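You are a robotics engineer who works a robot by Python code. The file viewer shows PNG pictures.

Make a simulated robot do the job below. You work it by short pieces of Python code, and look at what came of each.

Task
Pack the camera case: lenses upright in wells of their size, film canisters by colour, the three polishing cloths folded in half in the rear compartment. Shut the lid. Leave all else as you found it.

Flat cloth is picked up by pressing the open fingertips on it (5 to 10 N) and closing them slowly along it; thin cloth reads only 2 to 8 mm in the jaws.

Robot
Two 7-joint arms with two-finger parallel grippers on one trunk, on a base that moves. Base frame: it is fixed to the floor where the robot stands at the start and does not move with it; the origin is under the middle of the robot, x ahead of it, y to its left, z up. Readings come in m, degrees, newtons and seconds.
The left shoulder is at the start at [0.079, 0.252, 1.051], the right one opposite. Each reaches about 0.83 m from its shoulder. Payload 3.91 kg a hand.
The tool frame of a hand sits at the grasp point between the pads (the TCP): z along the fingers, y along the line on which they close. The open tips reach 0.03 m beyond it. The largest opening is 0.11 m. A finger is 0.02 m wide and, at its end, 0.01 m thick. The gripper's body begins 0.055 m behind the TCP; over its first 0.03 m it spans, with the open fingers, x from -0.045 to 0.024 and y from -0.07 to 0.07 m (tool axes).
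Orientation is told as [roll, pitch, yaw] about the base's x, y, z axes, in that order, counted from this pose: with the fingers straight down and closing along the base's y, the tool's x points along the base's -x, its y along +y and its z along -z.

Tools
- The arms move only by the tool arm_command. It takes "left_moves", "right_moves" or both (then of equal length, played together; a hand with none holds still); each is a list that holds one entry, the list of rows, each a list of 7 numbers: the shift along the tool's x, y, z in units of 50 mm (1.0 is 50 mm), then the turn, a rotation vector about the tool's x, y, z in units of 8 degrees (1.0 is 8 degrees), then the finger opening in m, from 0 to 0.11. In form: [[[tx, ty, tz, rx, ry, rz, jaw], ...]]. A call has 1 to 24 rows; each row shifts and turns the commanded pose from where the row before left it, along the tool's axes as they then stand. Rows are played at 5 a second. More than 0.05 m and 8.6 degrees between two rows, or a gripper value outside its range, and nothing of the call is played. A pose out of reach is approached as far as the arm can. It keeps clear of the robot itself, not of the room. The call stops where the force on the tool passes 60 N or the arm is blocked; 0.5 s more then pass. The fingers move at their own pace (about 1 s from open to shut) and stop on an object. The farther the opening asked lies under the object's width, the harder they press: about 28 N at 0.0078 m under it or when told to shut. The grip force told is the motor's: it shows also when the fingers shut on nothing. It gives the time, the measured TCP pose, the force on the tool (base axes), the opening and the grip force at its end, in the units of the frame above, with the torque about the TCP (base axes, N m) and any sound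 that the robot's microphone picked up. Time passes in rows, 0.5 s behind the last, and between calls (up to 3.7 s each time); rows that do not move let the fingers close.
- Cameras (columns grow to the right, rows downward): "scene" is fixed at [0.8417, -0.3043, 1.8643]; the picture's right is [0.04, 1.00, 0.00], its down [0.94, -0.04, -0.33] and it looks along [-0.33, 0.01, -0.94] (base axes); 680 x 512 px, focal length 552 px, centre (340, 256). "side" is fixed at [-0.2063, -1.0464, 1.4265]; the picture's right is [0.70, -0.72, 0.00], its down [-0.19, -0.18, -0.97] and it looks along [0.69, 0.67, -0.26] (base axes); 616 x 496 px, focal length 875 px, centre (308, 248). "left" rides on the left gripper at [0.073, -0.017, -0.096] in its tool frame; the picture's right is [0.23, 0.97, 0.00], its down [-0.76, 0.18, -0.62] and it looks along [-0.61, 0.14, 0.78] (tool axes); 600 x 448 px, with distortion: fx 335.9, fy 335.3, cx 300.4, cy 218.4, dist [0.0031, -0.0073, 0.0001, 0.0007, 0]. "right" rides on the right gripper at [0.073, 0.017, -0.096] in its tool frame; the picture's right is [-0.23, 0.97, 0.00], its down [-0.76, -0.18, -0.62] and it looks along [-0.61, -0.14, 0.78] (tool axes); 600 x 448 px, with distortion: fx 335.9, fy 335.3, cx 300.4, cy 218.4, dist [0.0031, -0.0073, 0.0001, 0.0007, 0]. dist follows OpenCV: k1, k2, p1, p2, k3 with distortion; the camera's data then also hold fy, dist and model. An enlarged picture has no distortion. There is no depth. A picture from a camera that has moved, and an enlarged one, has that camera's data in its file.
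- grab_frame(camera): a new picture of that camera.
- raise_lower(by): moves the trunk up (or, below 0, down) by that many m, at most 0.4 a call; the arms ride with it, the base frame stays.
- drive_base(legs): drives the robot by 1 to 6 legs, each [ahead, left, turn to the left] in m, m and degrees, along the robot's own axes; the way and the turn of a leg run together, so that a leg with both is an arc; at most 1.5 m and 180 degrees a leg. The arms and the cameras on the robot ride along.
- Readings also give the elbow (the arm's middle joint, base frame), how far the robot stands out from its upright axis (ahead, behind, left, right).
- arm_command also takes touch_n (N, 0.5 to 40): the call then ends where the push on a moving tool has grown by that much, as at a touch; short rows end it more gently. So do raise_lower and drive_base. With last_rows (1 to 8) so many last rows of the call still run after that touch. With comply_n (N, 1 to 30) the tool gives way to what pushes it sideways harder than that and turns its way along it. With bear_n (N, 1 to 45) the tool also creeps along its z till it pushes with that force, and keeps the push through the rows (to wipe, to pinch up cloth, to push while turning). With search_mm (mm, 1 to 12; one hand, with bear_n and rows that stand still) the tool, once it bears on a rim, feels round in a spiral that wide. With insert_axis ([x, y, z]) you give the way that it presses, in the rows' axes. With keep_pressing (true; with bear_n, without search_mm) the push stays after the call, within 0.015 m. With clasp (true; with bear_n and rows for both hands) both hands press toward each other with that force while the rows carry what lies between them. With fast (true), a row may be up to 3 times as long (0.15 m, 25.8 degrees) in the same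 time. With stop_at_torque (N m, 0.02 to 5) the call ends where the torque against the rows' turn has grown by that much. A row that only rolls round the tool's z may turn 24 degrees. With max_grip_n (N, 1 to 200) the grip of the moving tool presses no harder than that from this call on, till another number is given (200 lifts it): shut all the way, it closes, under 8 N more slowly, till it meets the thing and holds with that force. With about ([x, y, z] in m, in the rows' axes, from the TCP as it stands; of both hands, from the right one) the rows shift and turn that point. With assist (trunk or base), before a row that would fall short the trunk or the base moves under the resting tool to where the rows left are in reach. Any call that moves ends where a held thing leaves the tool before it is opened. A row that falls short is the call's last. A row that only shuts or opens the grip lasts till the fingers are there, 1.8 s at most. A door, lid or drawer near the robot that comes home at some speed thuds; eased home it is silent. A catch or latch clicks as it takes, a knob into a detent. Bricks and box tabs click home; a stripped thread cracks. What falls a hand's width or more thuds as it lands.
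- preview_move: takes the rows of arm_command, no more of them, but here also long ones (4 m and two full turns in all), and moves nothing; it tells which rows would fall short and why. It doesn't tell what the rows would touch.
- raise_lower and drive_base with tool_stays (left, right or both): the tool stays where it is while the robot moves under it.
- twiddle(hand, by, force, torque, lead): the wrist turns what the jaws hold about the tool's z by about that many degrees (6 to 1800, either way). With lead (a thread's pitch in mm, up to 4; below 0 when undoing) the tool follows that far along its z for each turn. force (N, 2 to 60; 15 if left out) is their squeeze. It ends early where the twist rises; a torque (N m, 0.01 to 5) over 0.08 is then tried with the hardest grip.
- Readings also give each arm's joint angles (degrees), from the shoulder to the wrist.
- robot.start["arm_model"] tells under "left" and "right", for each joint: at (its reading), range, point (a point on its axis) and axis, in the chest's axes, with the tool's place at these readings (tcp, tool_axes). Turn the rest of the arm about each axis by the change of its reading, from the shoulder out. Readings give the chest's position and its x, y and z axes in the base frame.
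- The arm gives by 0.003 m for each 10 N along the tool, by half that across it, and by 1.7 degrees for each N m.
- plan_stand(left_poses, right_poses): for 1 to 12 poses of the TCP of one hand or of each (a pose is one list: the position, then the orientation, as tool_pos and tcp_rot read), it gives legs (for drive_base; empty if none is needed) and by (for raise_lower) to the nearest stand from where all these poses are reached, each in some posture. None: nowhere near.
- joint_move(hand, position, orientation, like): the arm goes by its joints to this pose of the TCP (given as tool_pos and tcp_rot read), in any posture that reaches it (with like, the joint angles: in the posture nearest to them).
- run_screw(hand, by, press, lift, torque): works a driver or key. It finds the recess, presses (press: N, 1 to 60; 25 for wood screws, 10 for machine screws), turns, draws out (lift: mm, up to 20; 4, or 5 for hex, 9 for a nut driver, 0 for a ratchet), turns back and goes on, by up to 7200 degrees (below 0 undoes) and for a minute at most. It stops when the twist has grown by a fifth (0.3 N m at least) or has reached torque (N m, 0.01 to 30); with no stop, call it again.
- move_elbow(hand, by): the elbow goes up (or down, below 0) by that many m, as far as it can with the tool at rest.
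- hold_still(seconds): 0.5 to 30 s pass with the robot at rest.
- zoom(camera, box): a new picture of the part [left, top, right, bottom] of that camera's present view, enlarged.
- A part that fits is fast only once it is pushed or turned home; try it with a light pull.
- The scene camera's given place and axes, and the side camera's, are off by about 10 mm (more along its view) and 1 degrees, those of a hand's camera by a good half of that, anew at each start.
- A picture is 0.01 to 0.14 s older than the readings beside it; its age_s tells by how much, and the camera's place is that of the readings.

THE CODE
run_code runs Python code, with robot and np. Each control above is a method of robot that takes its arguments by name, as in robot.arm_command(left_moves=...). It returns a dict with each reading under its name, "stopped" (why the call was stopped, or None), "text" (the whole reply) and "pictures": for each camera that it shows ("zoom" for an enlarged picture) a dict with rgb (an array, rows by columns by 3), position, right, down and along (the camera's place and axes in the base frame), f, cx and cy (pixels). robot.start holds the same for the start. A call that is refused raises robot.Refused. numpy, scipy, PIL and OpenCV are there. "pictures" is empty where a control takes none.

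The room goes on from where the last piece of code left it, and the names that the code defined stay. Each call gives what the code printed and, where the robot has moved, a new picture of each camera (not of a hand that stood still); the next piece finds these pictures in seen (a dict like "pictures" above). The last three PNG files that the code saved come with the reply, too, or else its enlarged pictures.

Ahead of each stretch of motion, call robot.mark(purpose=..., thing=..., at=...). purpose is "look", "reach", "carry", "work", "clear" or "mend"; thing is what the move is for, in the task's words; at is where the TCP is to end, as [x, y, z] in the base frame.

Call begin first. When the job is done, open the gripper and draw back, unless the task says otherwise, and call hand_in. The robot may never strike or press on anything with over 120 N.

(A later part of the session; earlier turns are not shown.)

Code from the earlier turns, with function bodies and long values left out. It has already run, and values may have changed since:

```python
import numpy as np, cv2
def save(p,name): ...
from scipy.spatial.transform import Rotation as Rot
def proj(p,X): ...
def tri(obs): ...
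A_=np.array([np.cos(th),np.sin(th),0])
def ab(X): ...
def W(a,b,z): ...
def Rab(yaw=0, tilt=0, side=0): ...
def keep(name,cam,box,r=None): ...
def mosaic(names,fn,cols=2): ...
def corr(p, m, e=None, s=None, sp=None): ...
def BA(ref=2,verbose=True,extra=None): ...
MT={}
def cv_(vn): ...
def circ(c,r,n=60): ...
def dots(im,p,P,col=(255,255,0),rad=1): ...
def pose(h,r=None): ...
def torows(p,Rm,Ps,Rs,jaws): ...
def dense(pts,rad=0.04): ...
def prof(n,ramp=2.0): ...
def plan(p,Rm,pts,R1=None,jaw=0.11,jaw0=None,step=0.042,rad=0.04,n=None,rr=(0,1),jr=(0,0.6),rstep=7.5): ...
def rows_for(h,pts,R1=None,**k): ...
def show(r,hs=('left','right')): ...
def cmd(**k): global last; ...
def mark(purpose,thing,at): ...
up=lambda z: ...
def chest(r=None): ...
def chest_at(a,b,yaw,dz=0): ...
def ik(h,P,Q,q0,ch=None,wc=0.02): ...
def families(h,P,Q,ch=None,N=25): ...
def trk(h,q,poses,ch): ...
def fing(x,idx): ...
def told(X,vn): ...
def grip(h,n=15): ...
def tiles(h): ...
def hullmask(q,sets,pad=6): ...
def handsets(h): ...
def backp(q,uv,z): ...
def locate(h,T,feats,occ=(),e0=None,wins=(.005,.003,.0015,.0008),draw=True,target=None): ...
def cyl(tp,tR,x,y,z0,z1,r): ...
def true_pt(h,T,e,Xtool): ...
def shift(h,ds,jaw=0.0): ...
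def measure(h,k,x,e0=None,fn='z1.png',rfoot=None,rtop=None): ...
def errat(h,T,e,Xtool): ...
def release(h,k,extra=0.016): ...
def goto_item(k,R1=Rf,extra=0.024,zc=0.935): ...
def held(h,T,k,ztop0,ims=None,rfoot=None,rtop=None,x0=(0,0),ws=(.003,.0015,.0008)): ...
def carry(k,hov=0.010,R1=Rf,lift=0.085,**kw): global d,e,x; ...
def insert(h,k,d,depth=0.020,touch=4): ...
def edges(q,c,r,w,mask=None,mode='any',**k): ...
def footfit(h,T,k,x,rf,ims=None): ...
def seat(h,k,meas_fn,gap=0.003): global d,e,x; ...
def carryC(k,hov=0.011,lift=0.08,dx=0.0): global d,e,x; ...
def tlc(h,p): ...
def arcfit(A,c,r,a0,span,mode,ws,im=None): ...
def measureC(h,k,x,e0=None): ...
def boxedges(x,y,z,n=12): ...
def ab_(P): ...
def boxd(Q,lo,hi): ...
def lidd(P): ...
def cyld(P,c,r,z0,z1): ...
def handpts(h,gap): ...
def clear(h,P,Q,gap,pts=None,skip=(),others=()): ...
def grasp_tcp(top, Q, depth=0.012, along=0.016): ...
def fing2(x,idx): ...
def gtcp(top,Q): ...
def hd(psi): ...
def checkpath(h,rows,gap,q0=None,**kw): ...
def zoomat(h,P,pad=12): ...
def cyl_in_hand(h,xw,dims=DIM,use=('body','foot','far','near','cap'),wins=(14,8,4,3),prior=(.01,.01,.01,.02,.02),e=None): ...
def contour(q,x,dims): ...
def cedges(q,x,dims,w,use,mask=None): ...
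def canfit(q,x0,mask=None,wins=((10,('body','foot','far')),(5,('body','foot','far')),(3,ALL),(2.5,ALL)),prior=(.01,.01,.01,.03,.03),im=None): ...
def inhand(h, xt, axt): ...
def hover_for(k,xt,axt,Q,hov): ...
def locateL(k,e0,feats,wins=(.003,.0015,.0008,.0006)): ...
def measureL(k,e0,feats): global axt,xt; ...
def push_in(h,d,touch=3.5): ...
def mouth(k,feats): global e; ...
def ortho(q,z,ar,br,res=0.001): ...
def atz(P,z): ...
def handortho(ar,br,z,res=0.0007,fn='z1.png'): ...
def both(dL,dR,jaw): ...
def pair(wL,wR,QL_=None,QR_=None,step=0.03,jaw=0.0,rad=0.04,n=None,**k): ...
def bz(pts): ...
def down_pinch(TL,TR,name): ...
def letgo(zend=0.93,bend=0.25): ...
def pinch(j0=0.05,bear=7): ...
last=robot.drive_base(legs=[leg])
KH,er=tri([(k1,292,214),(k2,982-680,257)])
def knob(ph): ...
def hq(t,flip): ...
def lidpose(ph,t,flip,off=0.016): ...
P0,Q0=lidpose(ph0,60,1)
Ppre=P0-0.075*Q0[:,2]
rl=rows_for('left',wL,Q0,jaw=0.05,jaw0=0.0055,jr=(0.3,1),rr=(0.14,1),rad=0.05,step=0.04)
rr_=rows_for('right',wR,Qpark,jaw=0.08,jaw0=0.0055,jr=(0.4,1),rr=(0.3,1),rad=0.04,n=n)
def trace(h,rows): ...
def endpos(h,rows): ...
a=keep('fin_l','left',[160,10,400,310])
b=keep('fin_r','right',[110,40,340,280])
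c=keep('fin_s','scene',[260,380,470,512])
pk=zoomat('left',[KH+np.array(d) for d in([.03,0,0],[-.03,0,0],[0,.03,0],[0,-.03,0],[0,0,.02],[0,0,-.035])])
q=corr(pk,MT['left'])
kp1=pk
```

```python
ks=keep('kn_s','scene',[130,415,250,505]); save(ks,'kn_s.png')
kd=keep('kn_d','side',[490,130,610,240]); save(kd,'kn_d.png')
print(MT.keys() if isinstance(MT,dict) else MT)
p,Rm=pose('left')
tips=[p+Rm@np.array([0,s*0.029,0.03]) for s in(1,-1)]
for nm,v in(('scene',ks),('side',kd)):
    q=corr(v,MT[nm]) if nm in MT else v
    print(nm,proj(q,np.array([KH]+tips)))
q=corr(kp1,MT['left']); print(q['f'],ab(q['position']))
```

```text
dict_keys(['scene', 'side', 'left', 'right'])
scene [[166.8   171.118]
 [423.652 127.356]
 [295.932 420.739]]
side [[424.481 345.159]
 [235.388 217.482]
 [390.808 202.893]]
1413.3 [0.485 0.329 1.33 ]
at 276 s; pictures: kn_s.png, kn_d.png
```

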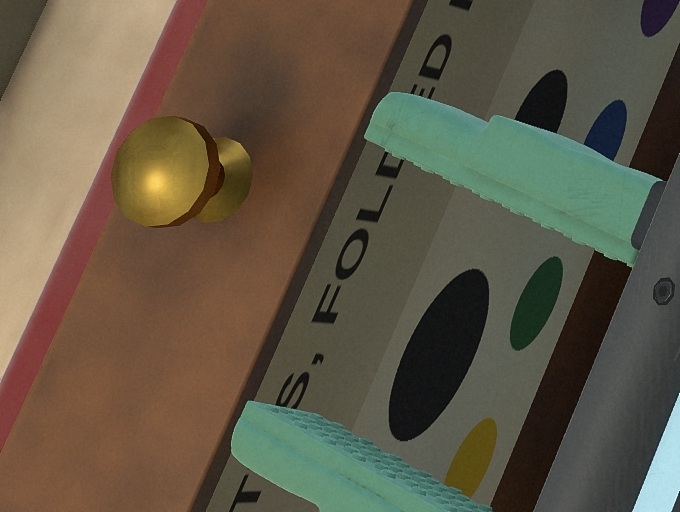

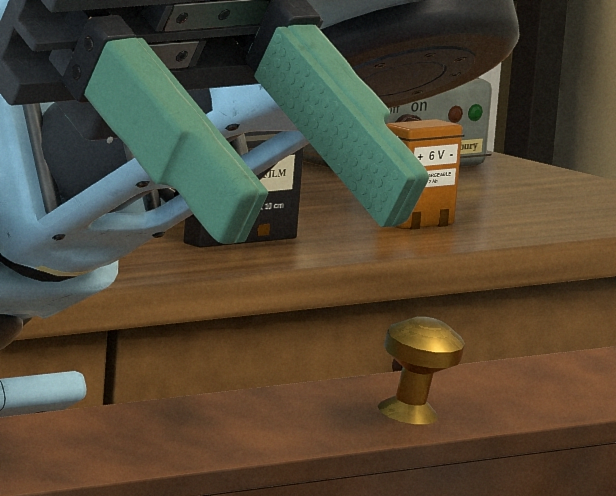

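```python
import cv2
def overlay(v,m,segs,name):
    q=corr(v,m); im=v['rgb'].copy()
    for A,Bb,col in segs:
        uv=proj(q,np.array([A,Bb])); cv2.line(im,tuple(np.round(uv[0]*8).astype(int)),tuple(np.round(uv[1]*8).astype(int)),col,1,cv2.LINE_AA,3)
    save(im,name)
def fingersegs(h,r=None):
    r=r or last; p,Rm=pose(h,r); g=r[h+'_finger_gap']/2; S=[]
    for s in(1,-1):
        C=[np.array([x,s*y,0.031]) for x,y in((-.009,g),(.009,g),(.009,g+.009),(-.009,g+.009))]
        for i in range(4):
            S.append((p+Rm@C[i],p+Rm@C[(i+1)%4],(255,0,0))); S.append((p+Rm@C[i],p+Rm@(C[i]-[0,0,.02]),(255,0,0)))
    return S
X,res=tri([(corr(kp1,MT['left']),317,255),(corr(ks,MT['scene']),166,171),(corr(kd,MT['side']),424,346)]); print(ab(X),res)
X2,res=tri([(corr(ks,MT['scene']),166,171),(corr(kd,MT['side']),424,346)]); print(ab(X2),res)
kax=W(0,np.sin(np.radians(12.8)),np.cos(np.radians(12.8)))-W(0,0,0); kb=np.cross(kax,A_ if len(A_)==3 else np.r_[A_,0])
A3=W(1,0,0)-W(0,0,0)
def ring(C,r_,col):
    t=np.linspace(0,2*np.pi,25); Pp=[C+r_*(np.cos(x)*A3+np.sin(x)*kb) for x in t]; return [(Pp[i],Pp[i+1],col) for i in range(24)]
segs=fingersegs('left')+ring(X+0.003*kax,0.0115,(0,0,255))+ring(X-0.003*kax,0.0115,(0,0,255))
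overlay(ks,MT['scene'],segs,'o1.png'); overlay(kd,MT['side'],segs,'o2.png')
z=dict(robot.zoom(camera='left',box=[200,90,400,240])['pictures']['zoom']); overlay(z,MT['left'],segs,'o3.png')
```

```text
[0.467 0.458 1.165] [0.0035, 0.002, 0.0017]
[0.468 0.459 1.166] [0.0002, 0.0002]
at 276 s; pictures: o1.png, o2.png, o3.png
```

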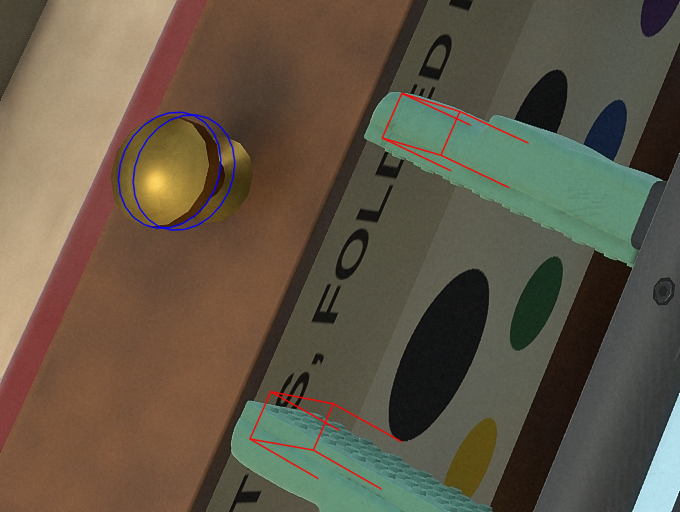

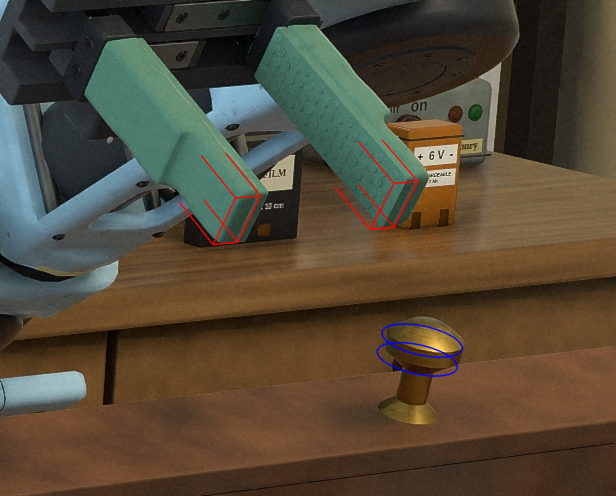

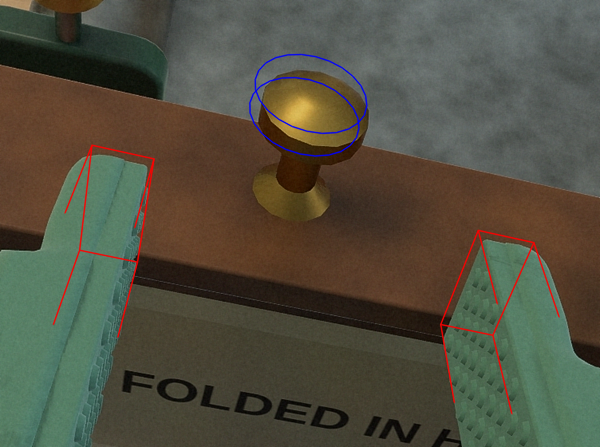

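```python
cl=corr(kp1,MT['left']); cs=corr(ks,MT['scene']); cd=corr(kd,MT['side'])
Xh,res=tri([(cl,317,257),(cs,166+20,171-3),(cd,424-5,346+1)]); print(ab(Xh),res)
Xb,res=tri([(cl,286,356),(cs,211+20,180-3),(cd,408-5,412+1)]); print(ab(Xb),res)
print(np.linalg.norm(Xh-Xb),(Xh-Xb)@kax)
# lid inner rim edge and corners as seen by the left camera, against the model
q=corr(last['pictures']['left'],MT['left']) if 'left' in last['pictures'] else None
print(ab_(Xh) if False else '', np.round([(Xh-W(0,0,0))@A3,(Xh-W(0,0,0))@(W(0,1,0)-W(0,0,0)),Xh[2]],4))
```

```text
[0.467 0.456 1.164] [0.0019, 0.0004, 0.0019]
[0.467 0.452 1.144] [0.0018, 0.0004, 0.0016]
0.020942905329487657 0.020936971606588778
 [0.467 0.456 1.165]
at 276 s; pictures: none, as the robot has not moved
```

```python
Xk=W(0.467,0.4555,1.1643); OFF=0.017
Pg=Xk-OFF*Q0[:,2]
mark('reach','lid',Pg)
r=cmd(left_moves=rows_for('left',[Pg],Q0,jaw=0.04,step=0.02))
z=dict(robot.zoom(camera='left',box=[200,90,400,240])['pictures']['zoom']); save(z,'o3.png')
kd2=keep('kn_d2','side',[510,150,616,240]); save(kd2,'o2.png')
ks2=keep('kn_s2','scene',[130,415,250,505]); save(ks2,'o1.png')
```

```text
t 277.8 stopped None chest z 1.0617
left [0.466 0.441 1.173] [-0.1, 59.6, 68.1] F [0.2, -0.3, -0.3] gap 0.0396 grip 0.0 q [147.0, 4.9, -88.4, 64.2, 57.7, -74.5, -116.2] elb [0.715 0.115 1.188]
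  >> left joints allow a turn about the tool's z of: [60.0, -320.0]
  >> stops so far: 1
at 278 s; pictures: scene, left, side, o3.png, o2.png, o1.png
```

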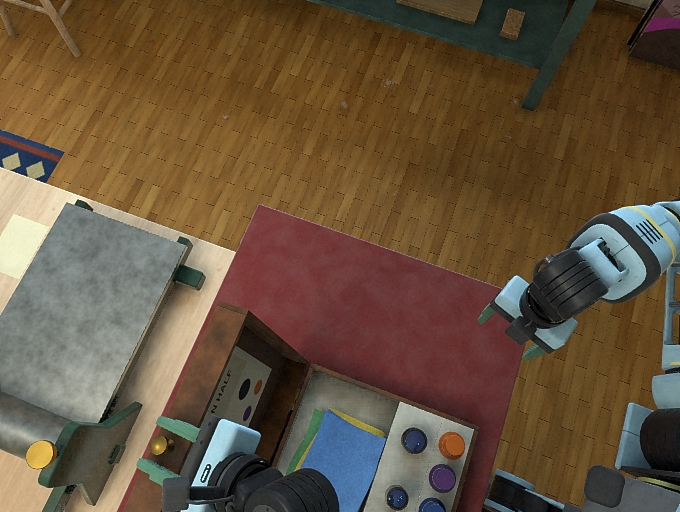

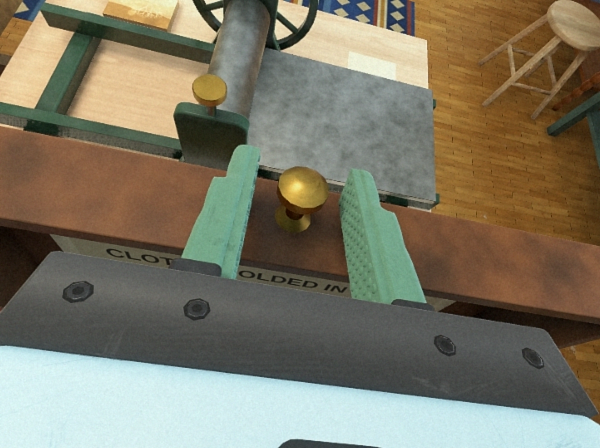

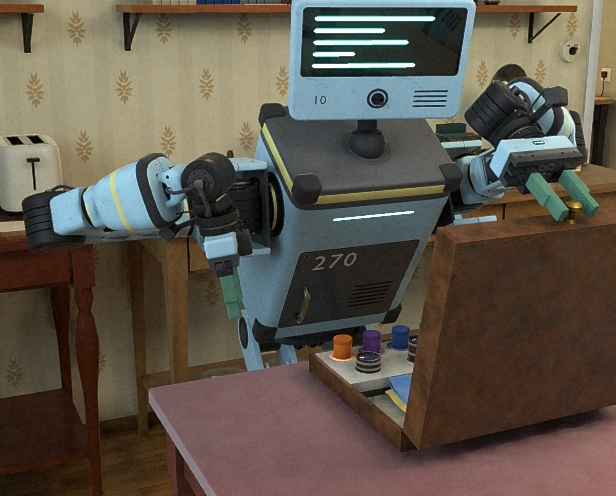

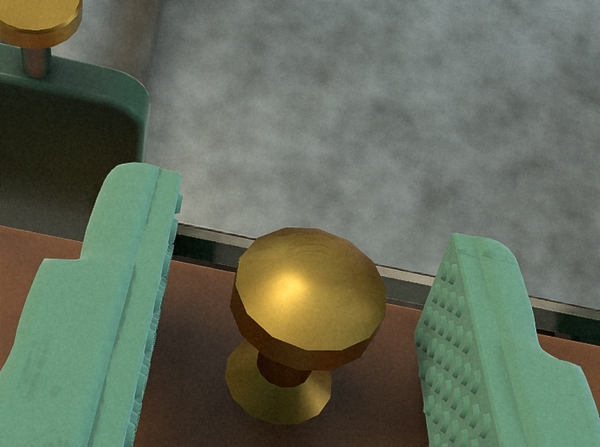

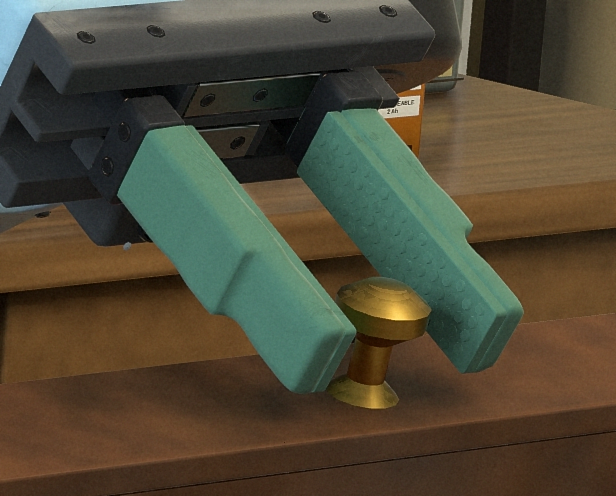

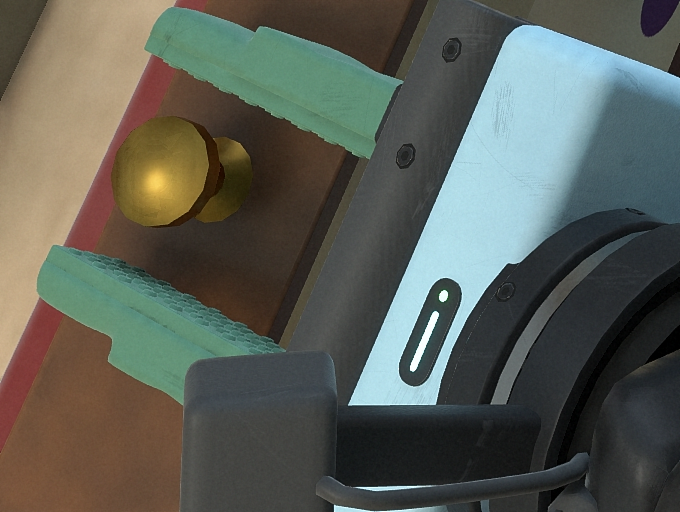

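```python
X2,res=tri([(cl,317,257),(corr(z,MT['left']),308,299)]); p,Rm=pose('left'); print(ab(X2),res,Rm.T@(X2-p), Rm.T@(Xk-p))
F0=np.array(last['left_force'])
mark('work','lid',p)
r=grip('left',22)
B3=W(0,1,0)-W(0,0,0)
def fab(h='left'): f=np.array(last[h+'_force']); return np.round([f@A3,f@B3,f[2]],1)
print(fab())
z2=dict(robot.zoom(camera='left',box=[200,90,400,240])['pictures']['zoom']); save(z2,'o3.png')
```

```text
[0.465 0.456 1.161] [0.0001, 0.0001] [-0.002  0.001  0.019] [ 0.    -0.001  0.017]
t 278.9 stopped None chest z 1.0617
left [0.466 0.441 1.173] [0.0, 59.6, 68.0] F [-2.1, -0.6, 0.6] gap 0.0218 grip 22.5 q [146.9, 5.0, -88.4, 64.3, 57.7, -74.5, -116.2] elb [0.716 0.116 1.188]
  >> left_mean force: [-0.32, -0.17, -0.32]
  >> right_mean force: [-0.41, 0.06, -0.6]
  >> left joints allow a turn about the tool's z of: [60.0, -320.0]
  >> stops so far: 1
[-1.7  1.3  0.6]
at 279 s; pictures: scene, left, side, o3.png
```

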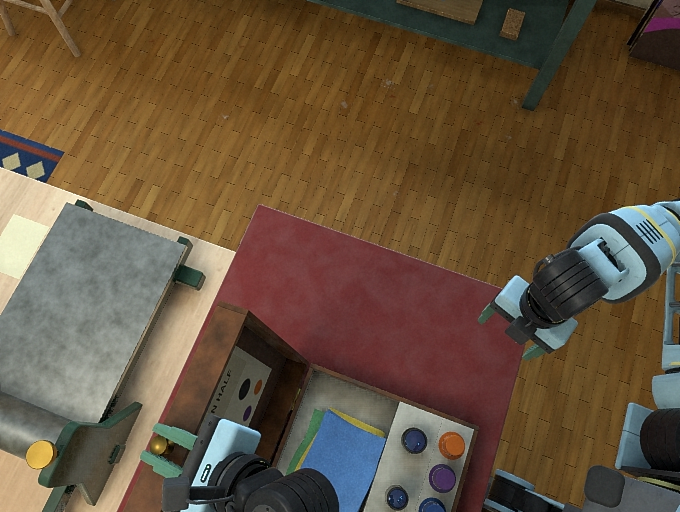

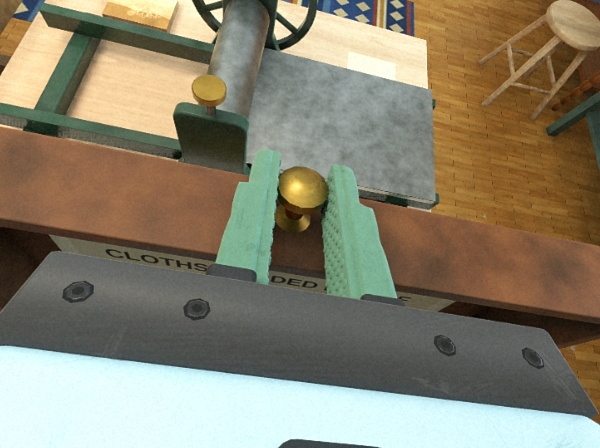

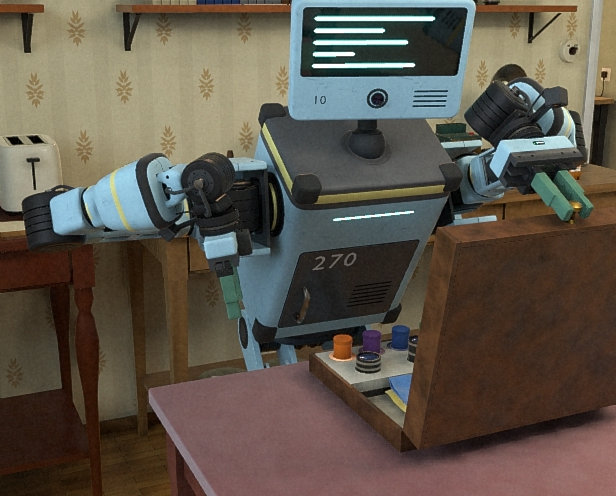

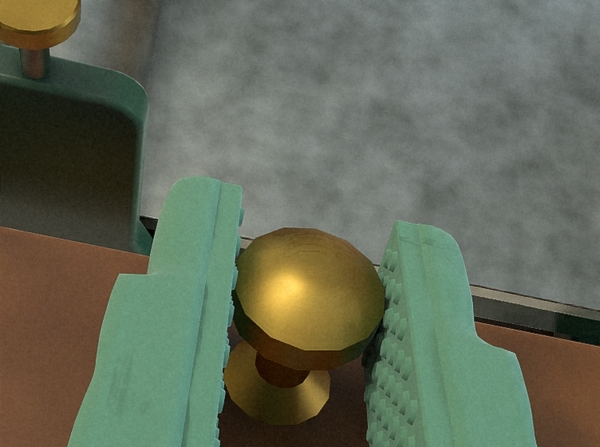

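```python
KT=np.array([-0.001,0,0.018]); RK=0.3443
p,Rm=pose('left'); K0=p+Rm@KT; k0=np.array([(K0-W(0,0,0))@A3,(K0-W(0,0,0))@B3,K0[2]]); print(k0)
PH0=106.6; PH1=PH0-102.8
C0=np.array([k0[1]+RK*np.cos(np.radians(PH0)),k0[2]-RK*np.sin(np.radians(PH0))]); C1=np.array([0.358,0.836]); print(C0)
dR=0.0; dA=0.0
def tiltof(ph): return np.interp(ph,[PH1,30,PH0],[-3,8,60])
def arcpose(ph,dr=0.0,da=0.0):
    u=np.clip((PH0-ph)/(PH0-PH1),0,1); C=C0+(C1-C0)*u; Q=hq(tiltof(ph),1)
    K=W(k0[0]+da,C[0]-(RK+dr)*np.cos(np.radians(ph)),C[1]+(RK+dr)*np.sin(np.radians(ph)))
    return K-Q@KT,Q
def arcrows(pa,pb,n,dr=(0,0),da=(0,0),us=None):
    us=prof(n) if us is None else us
    PQ=[arcpose(pa+(pb-pa)*u,dr[0]+(dr[1]-dr[0])*min(1,2*u),da[0]+(da[1]-da[0])*min(1,2*u)) for u in us]
    p,Rm=pose('left'); return torows(p,Rm,[x[0] for x in PQ],[x[1] for x in PQ],[0.0]*len(PQ))
def load(ph):
    f=fab(); c,s=np.cos(np.radians(ph)),np.sin(np.radians(ph))
    print('along a',f[0],'radial(out)',round(-c*f[1]+s*f[2],1),'opening-ward',round(s*f[1]+c*f[2],1),'moment',last['left_moment'])
print(robot.preview_move(left_moves=[arcrows(PH0,PH1,22)])['text'])
mark('work','lid',arcpose(80)[0])
r=cmd(left_moves=arcrows(PH0,80,8)); load(80)
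z2=dict(robot.zoom(camera='left',box=[200,90,400,240])['pictures']['zoom']); save(z2,'o3.png')
```

```text
[0.466 0.456 1.163]
[0.357 0.833]
every row is in reach
t 281.0 stopped None chest z 1.0624
left [0.466 0.286 1.186] [-0.1, 42.5, 68.1] F [-1.8, 0.5, -1.2] gap 0.0218 grip 21.9 q [153.8, 10.8, -80.3, 85.6, 77.8, -97.0, -106.4] elb [0.751 0.093 1.227]
  >> left joints allow a turn about the tool's z of: [60.0, -280.0]
  >> stops so far: 1
along a -1.9 radial(out) -1.2 opening-ward -0.0 moment [-0.08, -0.07, 0.05]
at 281 s; pictures: scene, left, side, o3.png
```

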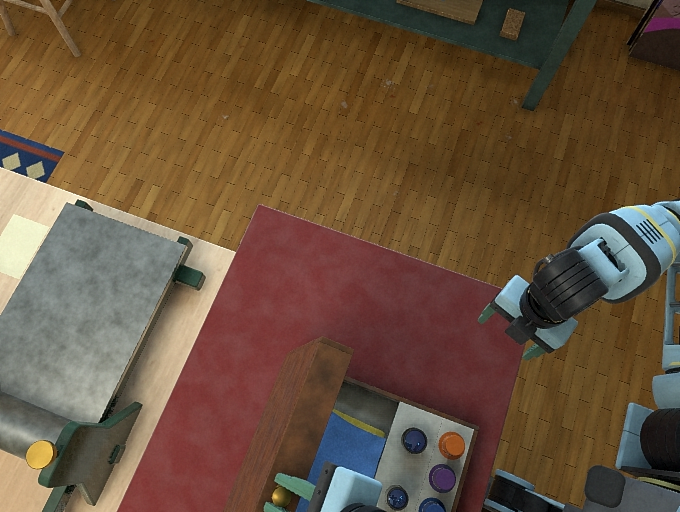

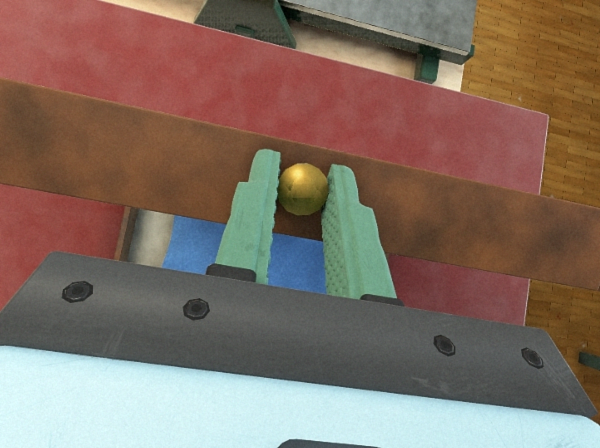

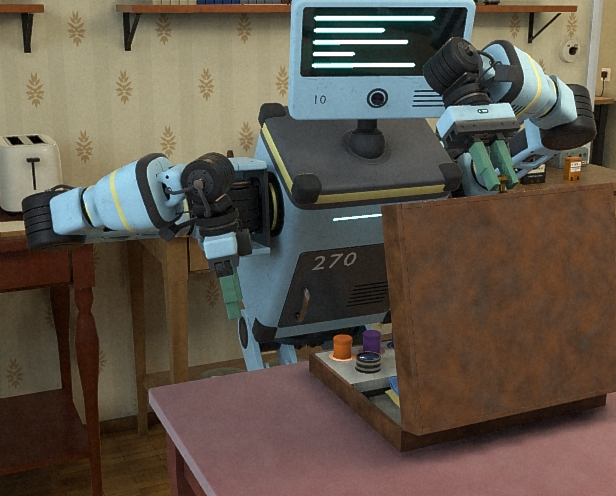

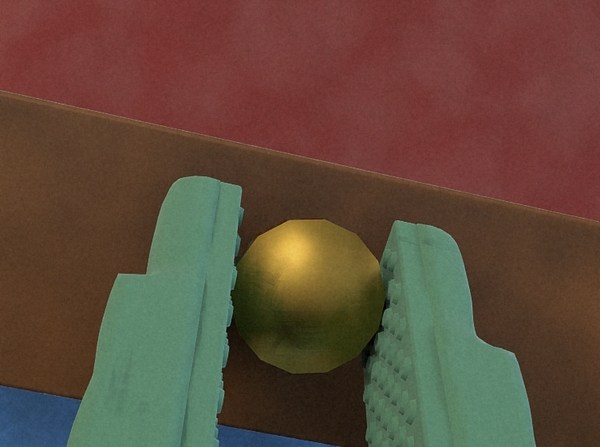

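```python
mark('work','lid',arcpose(40)[0])
r=cmd(left_moves=arcrows(80,40,10)); load(40)
z2=dict(robot.zoom(camera='left',box=[200,90,400,240])['pictures']['zoom']); save(z2,'o3.png')
```

```text
t 283.3 stopped None chest z 1.0617
left [0.466 0.09  1.075] [0.0, 14.4, 67.8] F [-1.1, 1.3, -1.2] gap 0.0218 grip 22.6 q [146.6, 12.3, -72.6, 113.6, 106.5, -103.8, -75.0] elb [0.76  0.111 1.192]
  >> left joints allow a turn about the tool's z of: [100.0, -140.0]
  >> stops so far: 1
along a -1.5 radial(out) -0.2 opening-ward -1.4 moment [-0.05, -0.02, -0.05]
at 283 s; pictures: scene, left, side, o3.png
```

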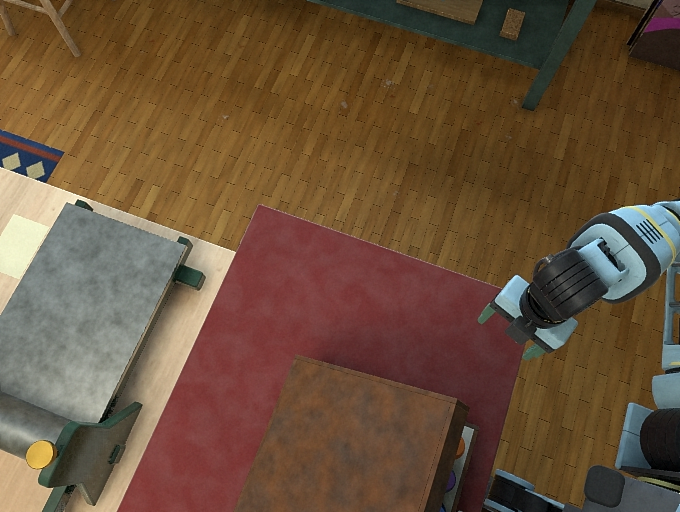

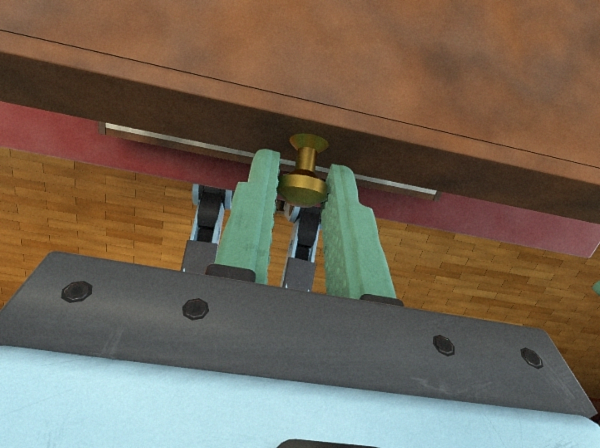

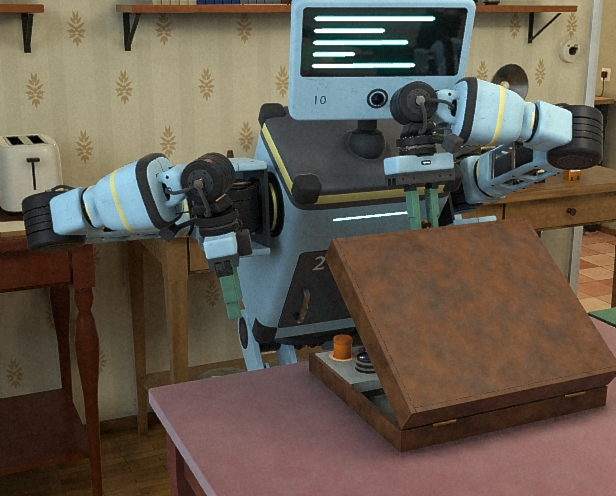

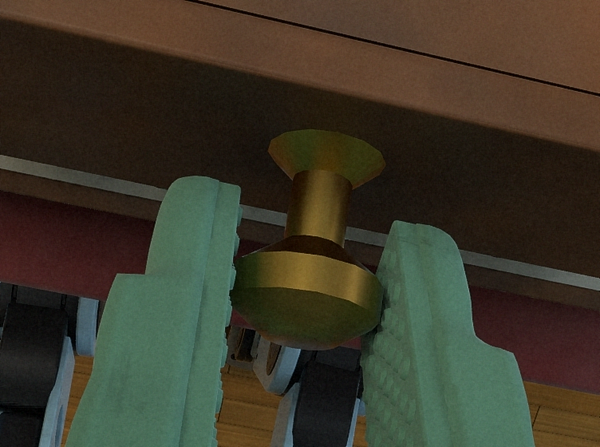

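```python
mark('work','lid',arcpose(PH1)[0])
r=cmd(left_moves=arcrows(40,8.0,10)); load(8)
if r['stopped'] is None:
    r=cmd(left_moves=arcrows(8.0,PH1-1.0,8,us=np.linspace(0,1,9)[1:]),touch_n=6); load(PH1)
    p,Rm=pose('left'); print('knob',ab(p+Rm@KT))
    kd3=keep('shut_d','side',[295,300,616,470]); save(kd3,'o2.png')
    z3=dict(robot.zoom(camera='right',box=[150,110,450,300])['pictures']['zoom']); save(z3,'o3.png')
```

```text
t 285.7 stopped None chest z 1.063
left [0.465 0.016 0.902] [0.1, -1.7, 68.0] F [1.2, 7.6, -1.1] gap 0.0218 grip 21.9 q [128.7, 10.9, -86.4, 128.5, 98.9, -89.2, -61.8] elb [0.75  0.141 1.088]
  >> left joints allow a turn about the tool's z of: [110.0, -250.0]
  >> stops so far: 1
along a -1.7 radial(out) 7.3 opening-ward -2.1 moment [0.22, 0.06, 0.05]
t 286.7 stopped stopped in row 2 (left hand): the force on the tool changed by as much as was asked; the commanded pose now lies on the row's line, as far along as the tool got chest z 1.0628
left [0.465 0.015 0.899] [0.1, -2.0, 67.9] F [-1.3, 3.5, -2.1] gap 0.0217 grip 22.7 q [128.2, 10.9, -86.7, 128.5, 98.6, -89.1, -61.8] elb [0.75  0.142 1.085]
  >> left joints allow a turn about the tool's z of: [110.0, -250.0]
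  >> stops so far: 1
  >> stopped in row 2 (left hand): the force on the tool changed by as much as was asked; the commanded pose now lies on the row's line, as far along as the tool got
along a -2.5 radial(out) 2.7 opening-ward -2.3 moment [0.07, -0.05, -0.07]
knob [0.465 0.014 0.881]
at 287 s; pictures: scene, left, side, o2.png, o3.png
```

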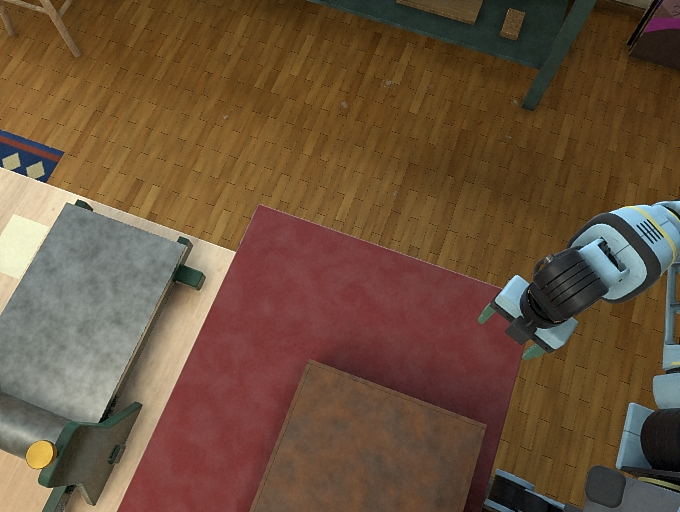

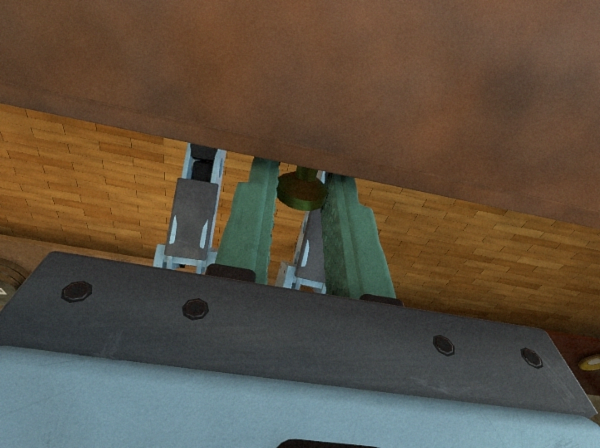

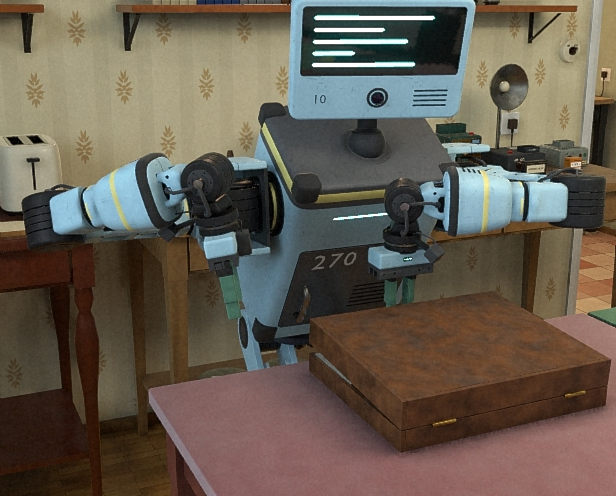

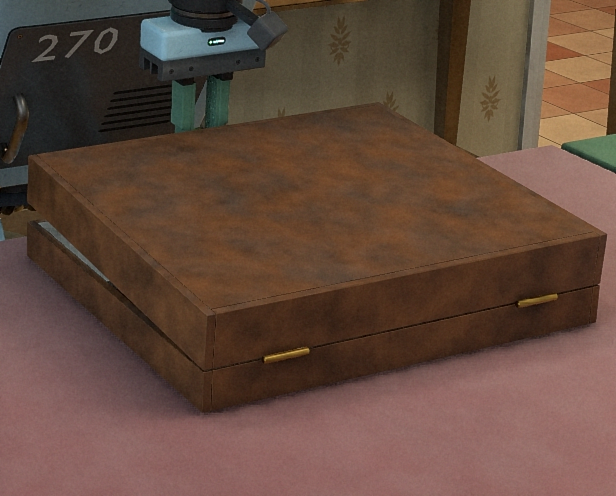

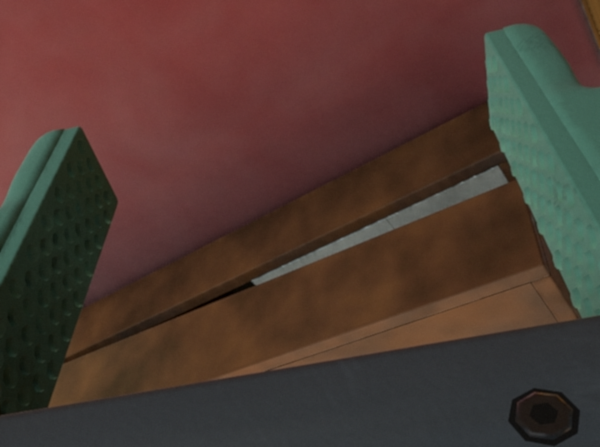

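```python
p,Rm=pose('left')
K=p+Rm@KT; kb_=(K-W(0,0,0))@B3; kz=K[2]
Rn=np.hypot(0.358-kb_,kz-0.836)+0.0005; phn=np.degrees(np.arctan2(kz-0.836,0.358-kb_)); print(Rn,phn)
Ps=[W((K-W(0,0,0))@A3-0.0003,0.358-Rn*np.cos(np.radians(x)),0.836+Rn*np.sin(np.radians(x)))-Rm@KT for x in np.linspace(phn,PH1-1.2,9)[1:]]
mark('work','lid',Ps[-2])
r=cmd(left_moves=torows(p,Rm,Ps,[Rm]*len(Ps),[0.0]*len(Ps)),touch_n=10); load(PH1)
p,Rm=pose('left'); print('knob',ab(p+Rm@KT))
kd3=keep('shut_d','side',[295,300,455,460]); save(kd3,'o2.png')
z3=dict(robot.zoom(camera='right',box=[150,110,450,300])['pictures']['zoom']); save(z3,'o3.png')
```

```text
0.3476721285621514 7.488487134529894
t 288.7 stopped stopped in row 8 (left hand): the force on the tool changed by as much as was asked; the commanded pose now lies on the row's line, as far along as the tool got chest z 1.0628
left [0.465 0.013 0.88 ] [0.1, -1.9, 67.9] F [0.2, 3.5, 0.4] gap 0.0217 grip 22.2 q [126.3, 10.6, -88.9, 129.1, 95.4, -88.2, -61.1] elb [0.748 0.143 1.073]
  >> left joints allow a turn about the tool's z of: [110.0, -250.0]
  >> stops so far: 1
  >> stopped in row 8 (left hand): the force on the tool changed by as much as was asked; the commanded pose now lies on the row's line, as far along as the tool got
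along a -1.1 radial(out) 3.3 opening-ward 0.2 moment [-0.01, -0.03, -0.01]
knob [0.465 0.012 0.862]
at 289 s; pictures: scene, left, side, o2.png, o3.png
```

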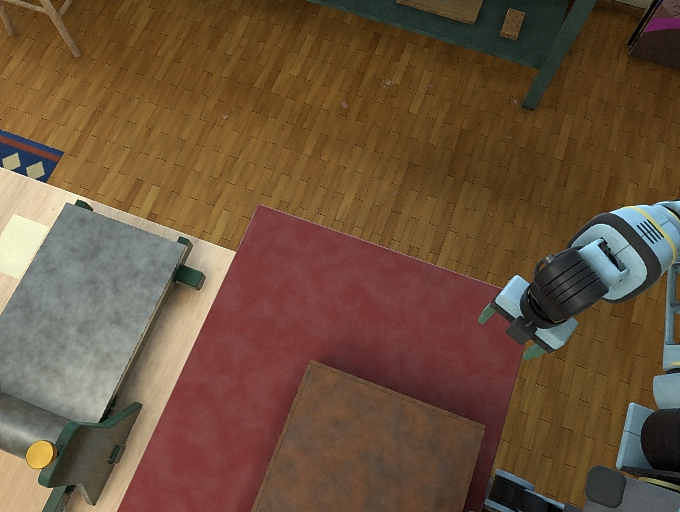

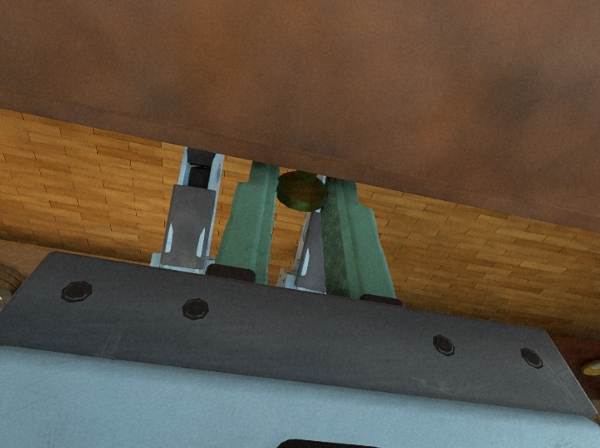

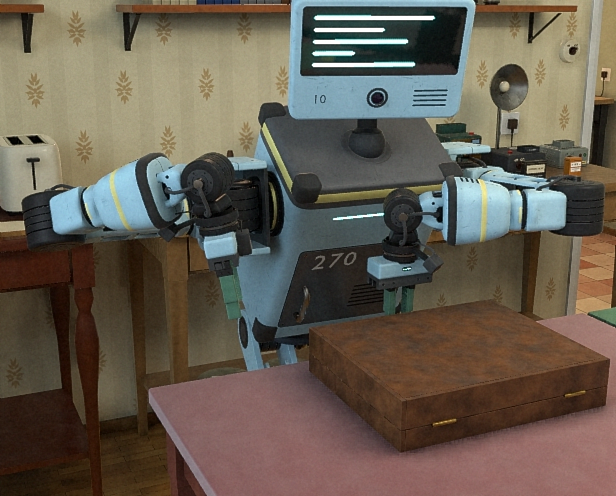

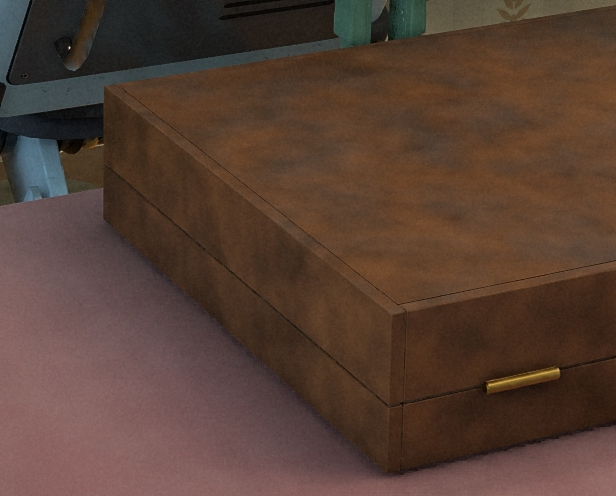

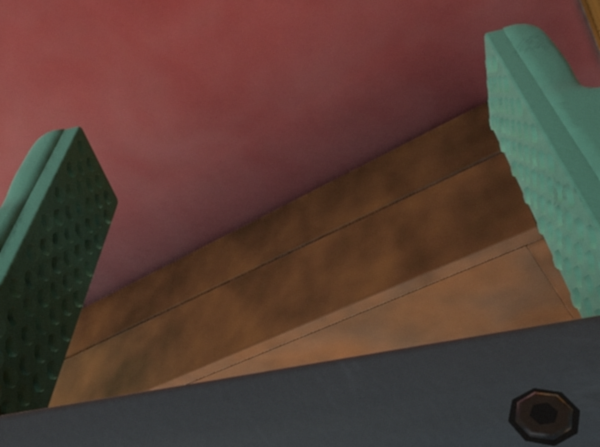

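```python
p,Rm=pose('left'); Pe=W(0.78,0.06,0.99)
rows=[[0,0,0,0,0,0,0.06]]+rows_for('left',[atz(p,0.975),Pe],Rab(130,0),jaw=0.08,rr=(0.25,1),rad=0.05,step=0.04)
t=robot.preview_move(left_moves=[rows])['text']; print(len(rows),t)
if 'every row is in reach' in t:
    mark('clear','lid',Pe)
    r=cmd(left_moves=rows)
    kd3=keep('shut_d','side',[295,280,616,470]); save(kd3,'o2.png')
    z3=dict(robot.zoom(camera='right',box=[150,110,450,300])['pictures']['zoom']); save(z3,'o3.png')
```

```text
13 every row is in reach
t 292.6 stopped None chest z 1.0629
left [0.78  0.061 0.991] [0.1, -0.1, 107.8] F [-0.4, -0.1, -0.1] gap 0.0797 grip 0.0 q [130.1, 75.9, -68.2, 137.7, 113.4, -107.4, -73.8] elb [ 1.034 -0.081  1.077]
  >> left joints allow a turn about the tool's z of: [100.0, -240.0]
  >> stops so far: 1
at 293 s; pictures: scene, left, side, o2.png, o3.png
```

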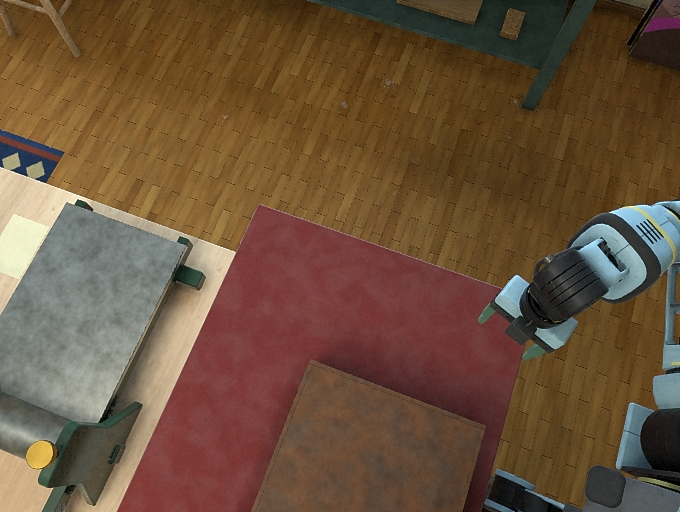

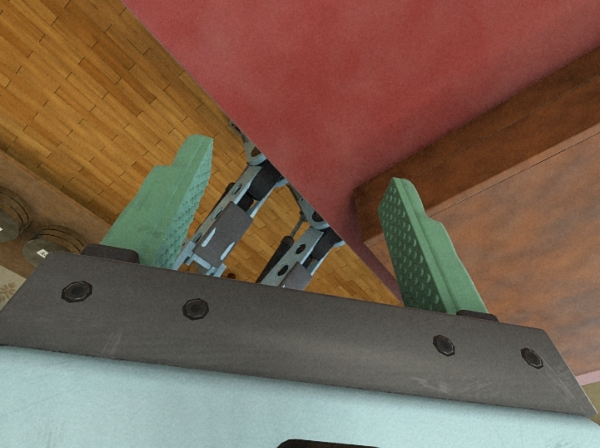

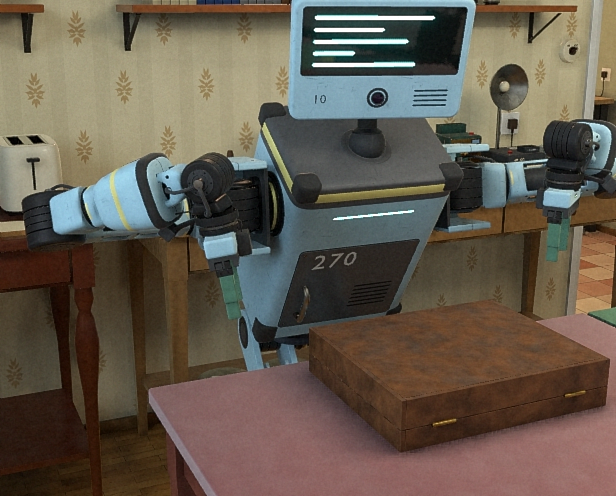

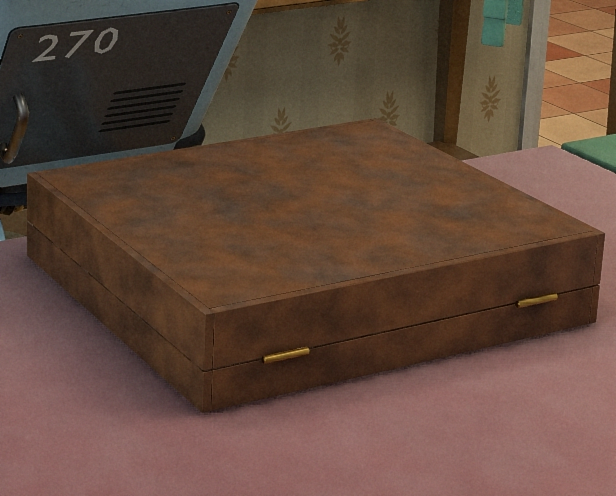

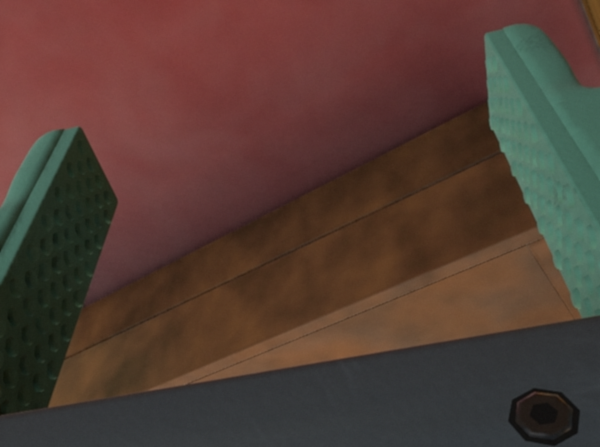

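Request:
hand_in()

```text
Handed in.
```

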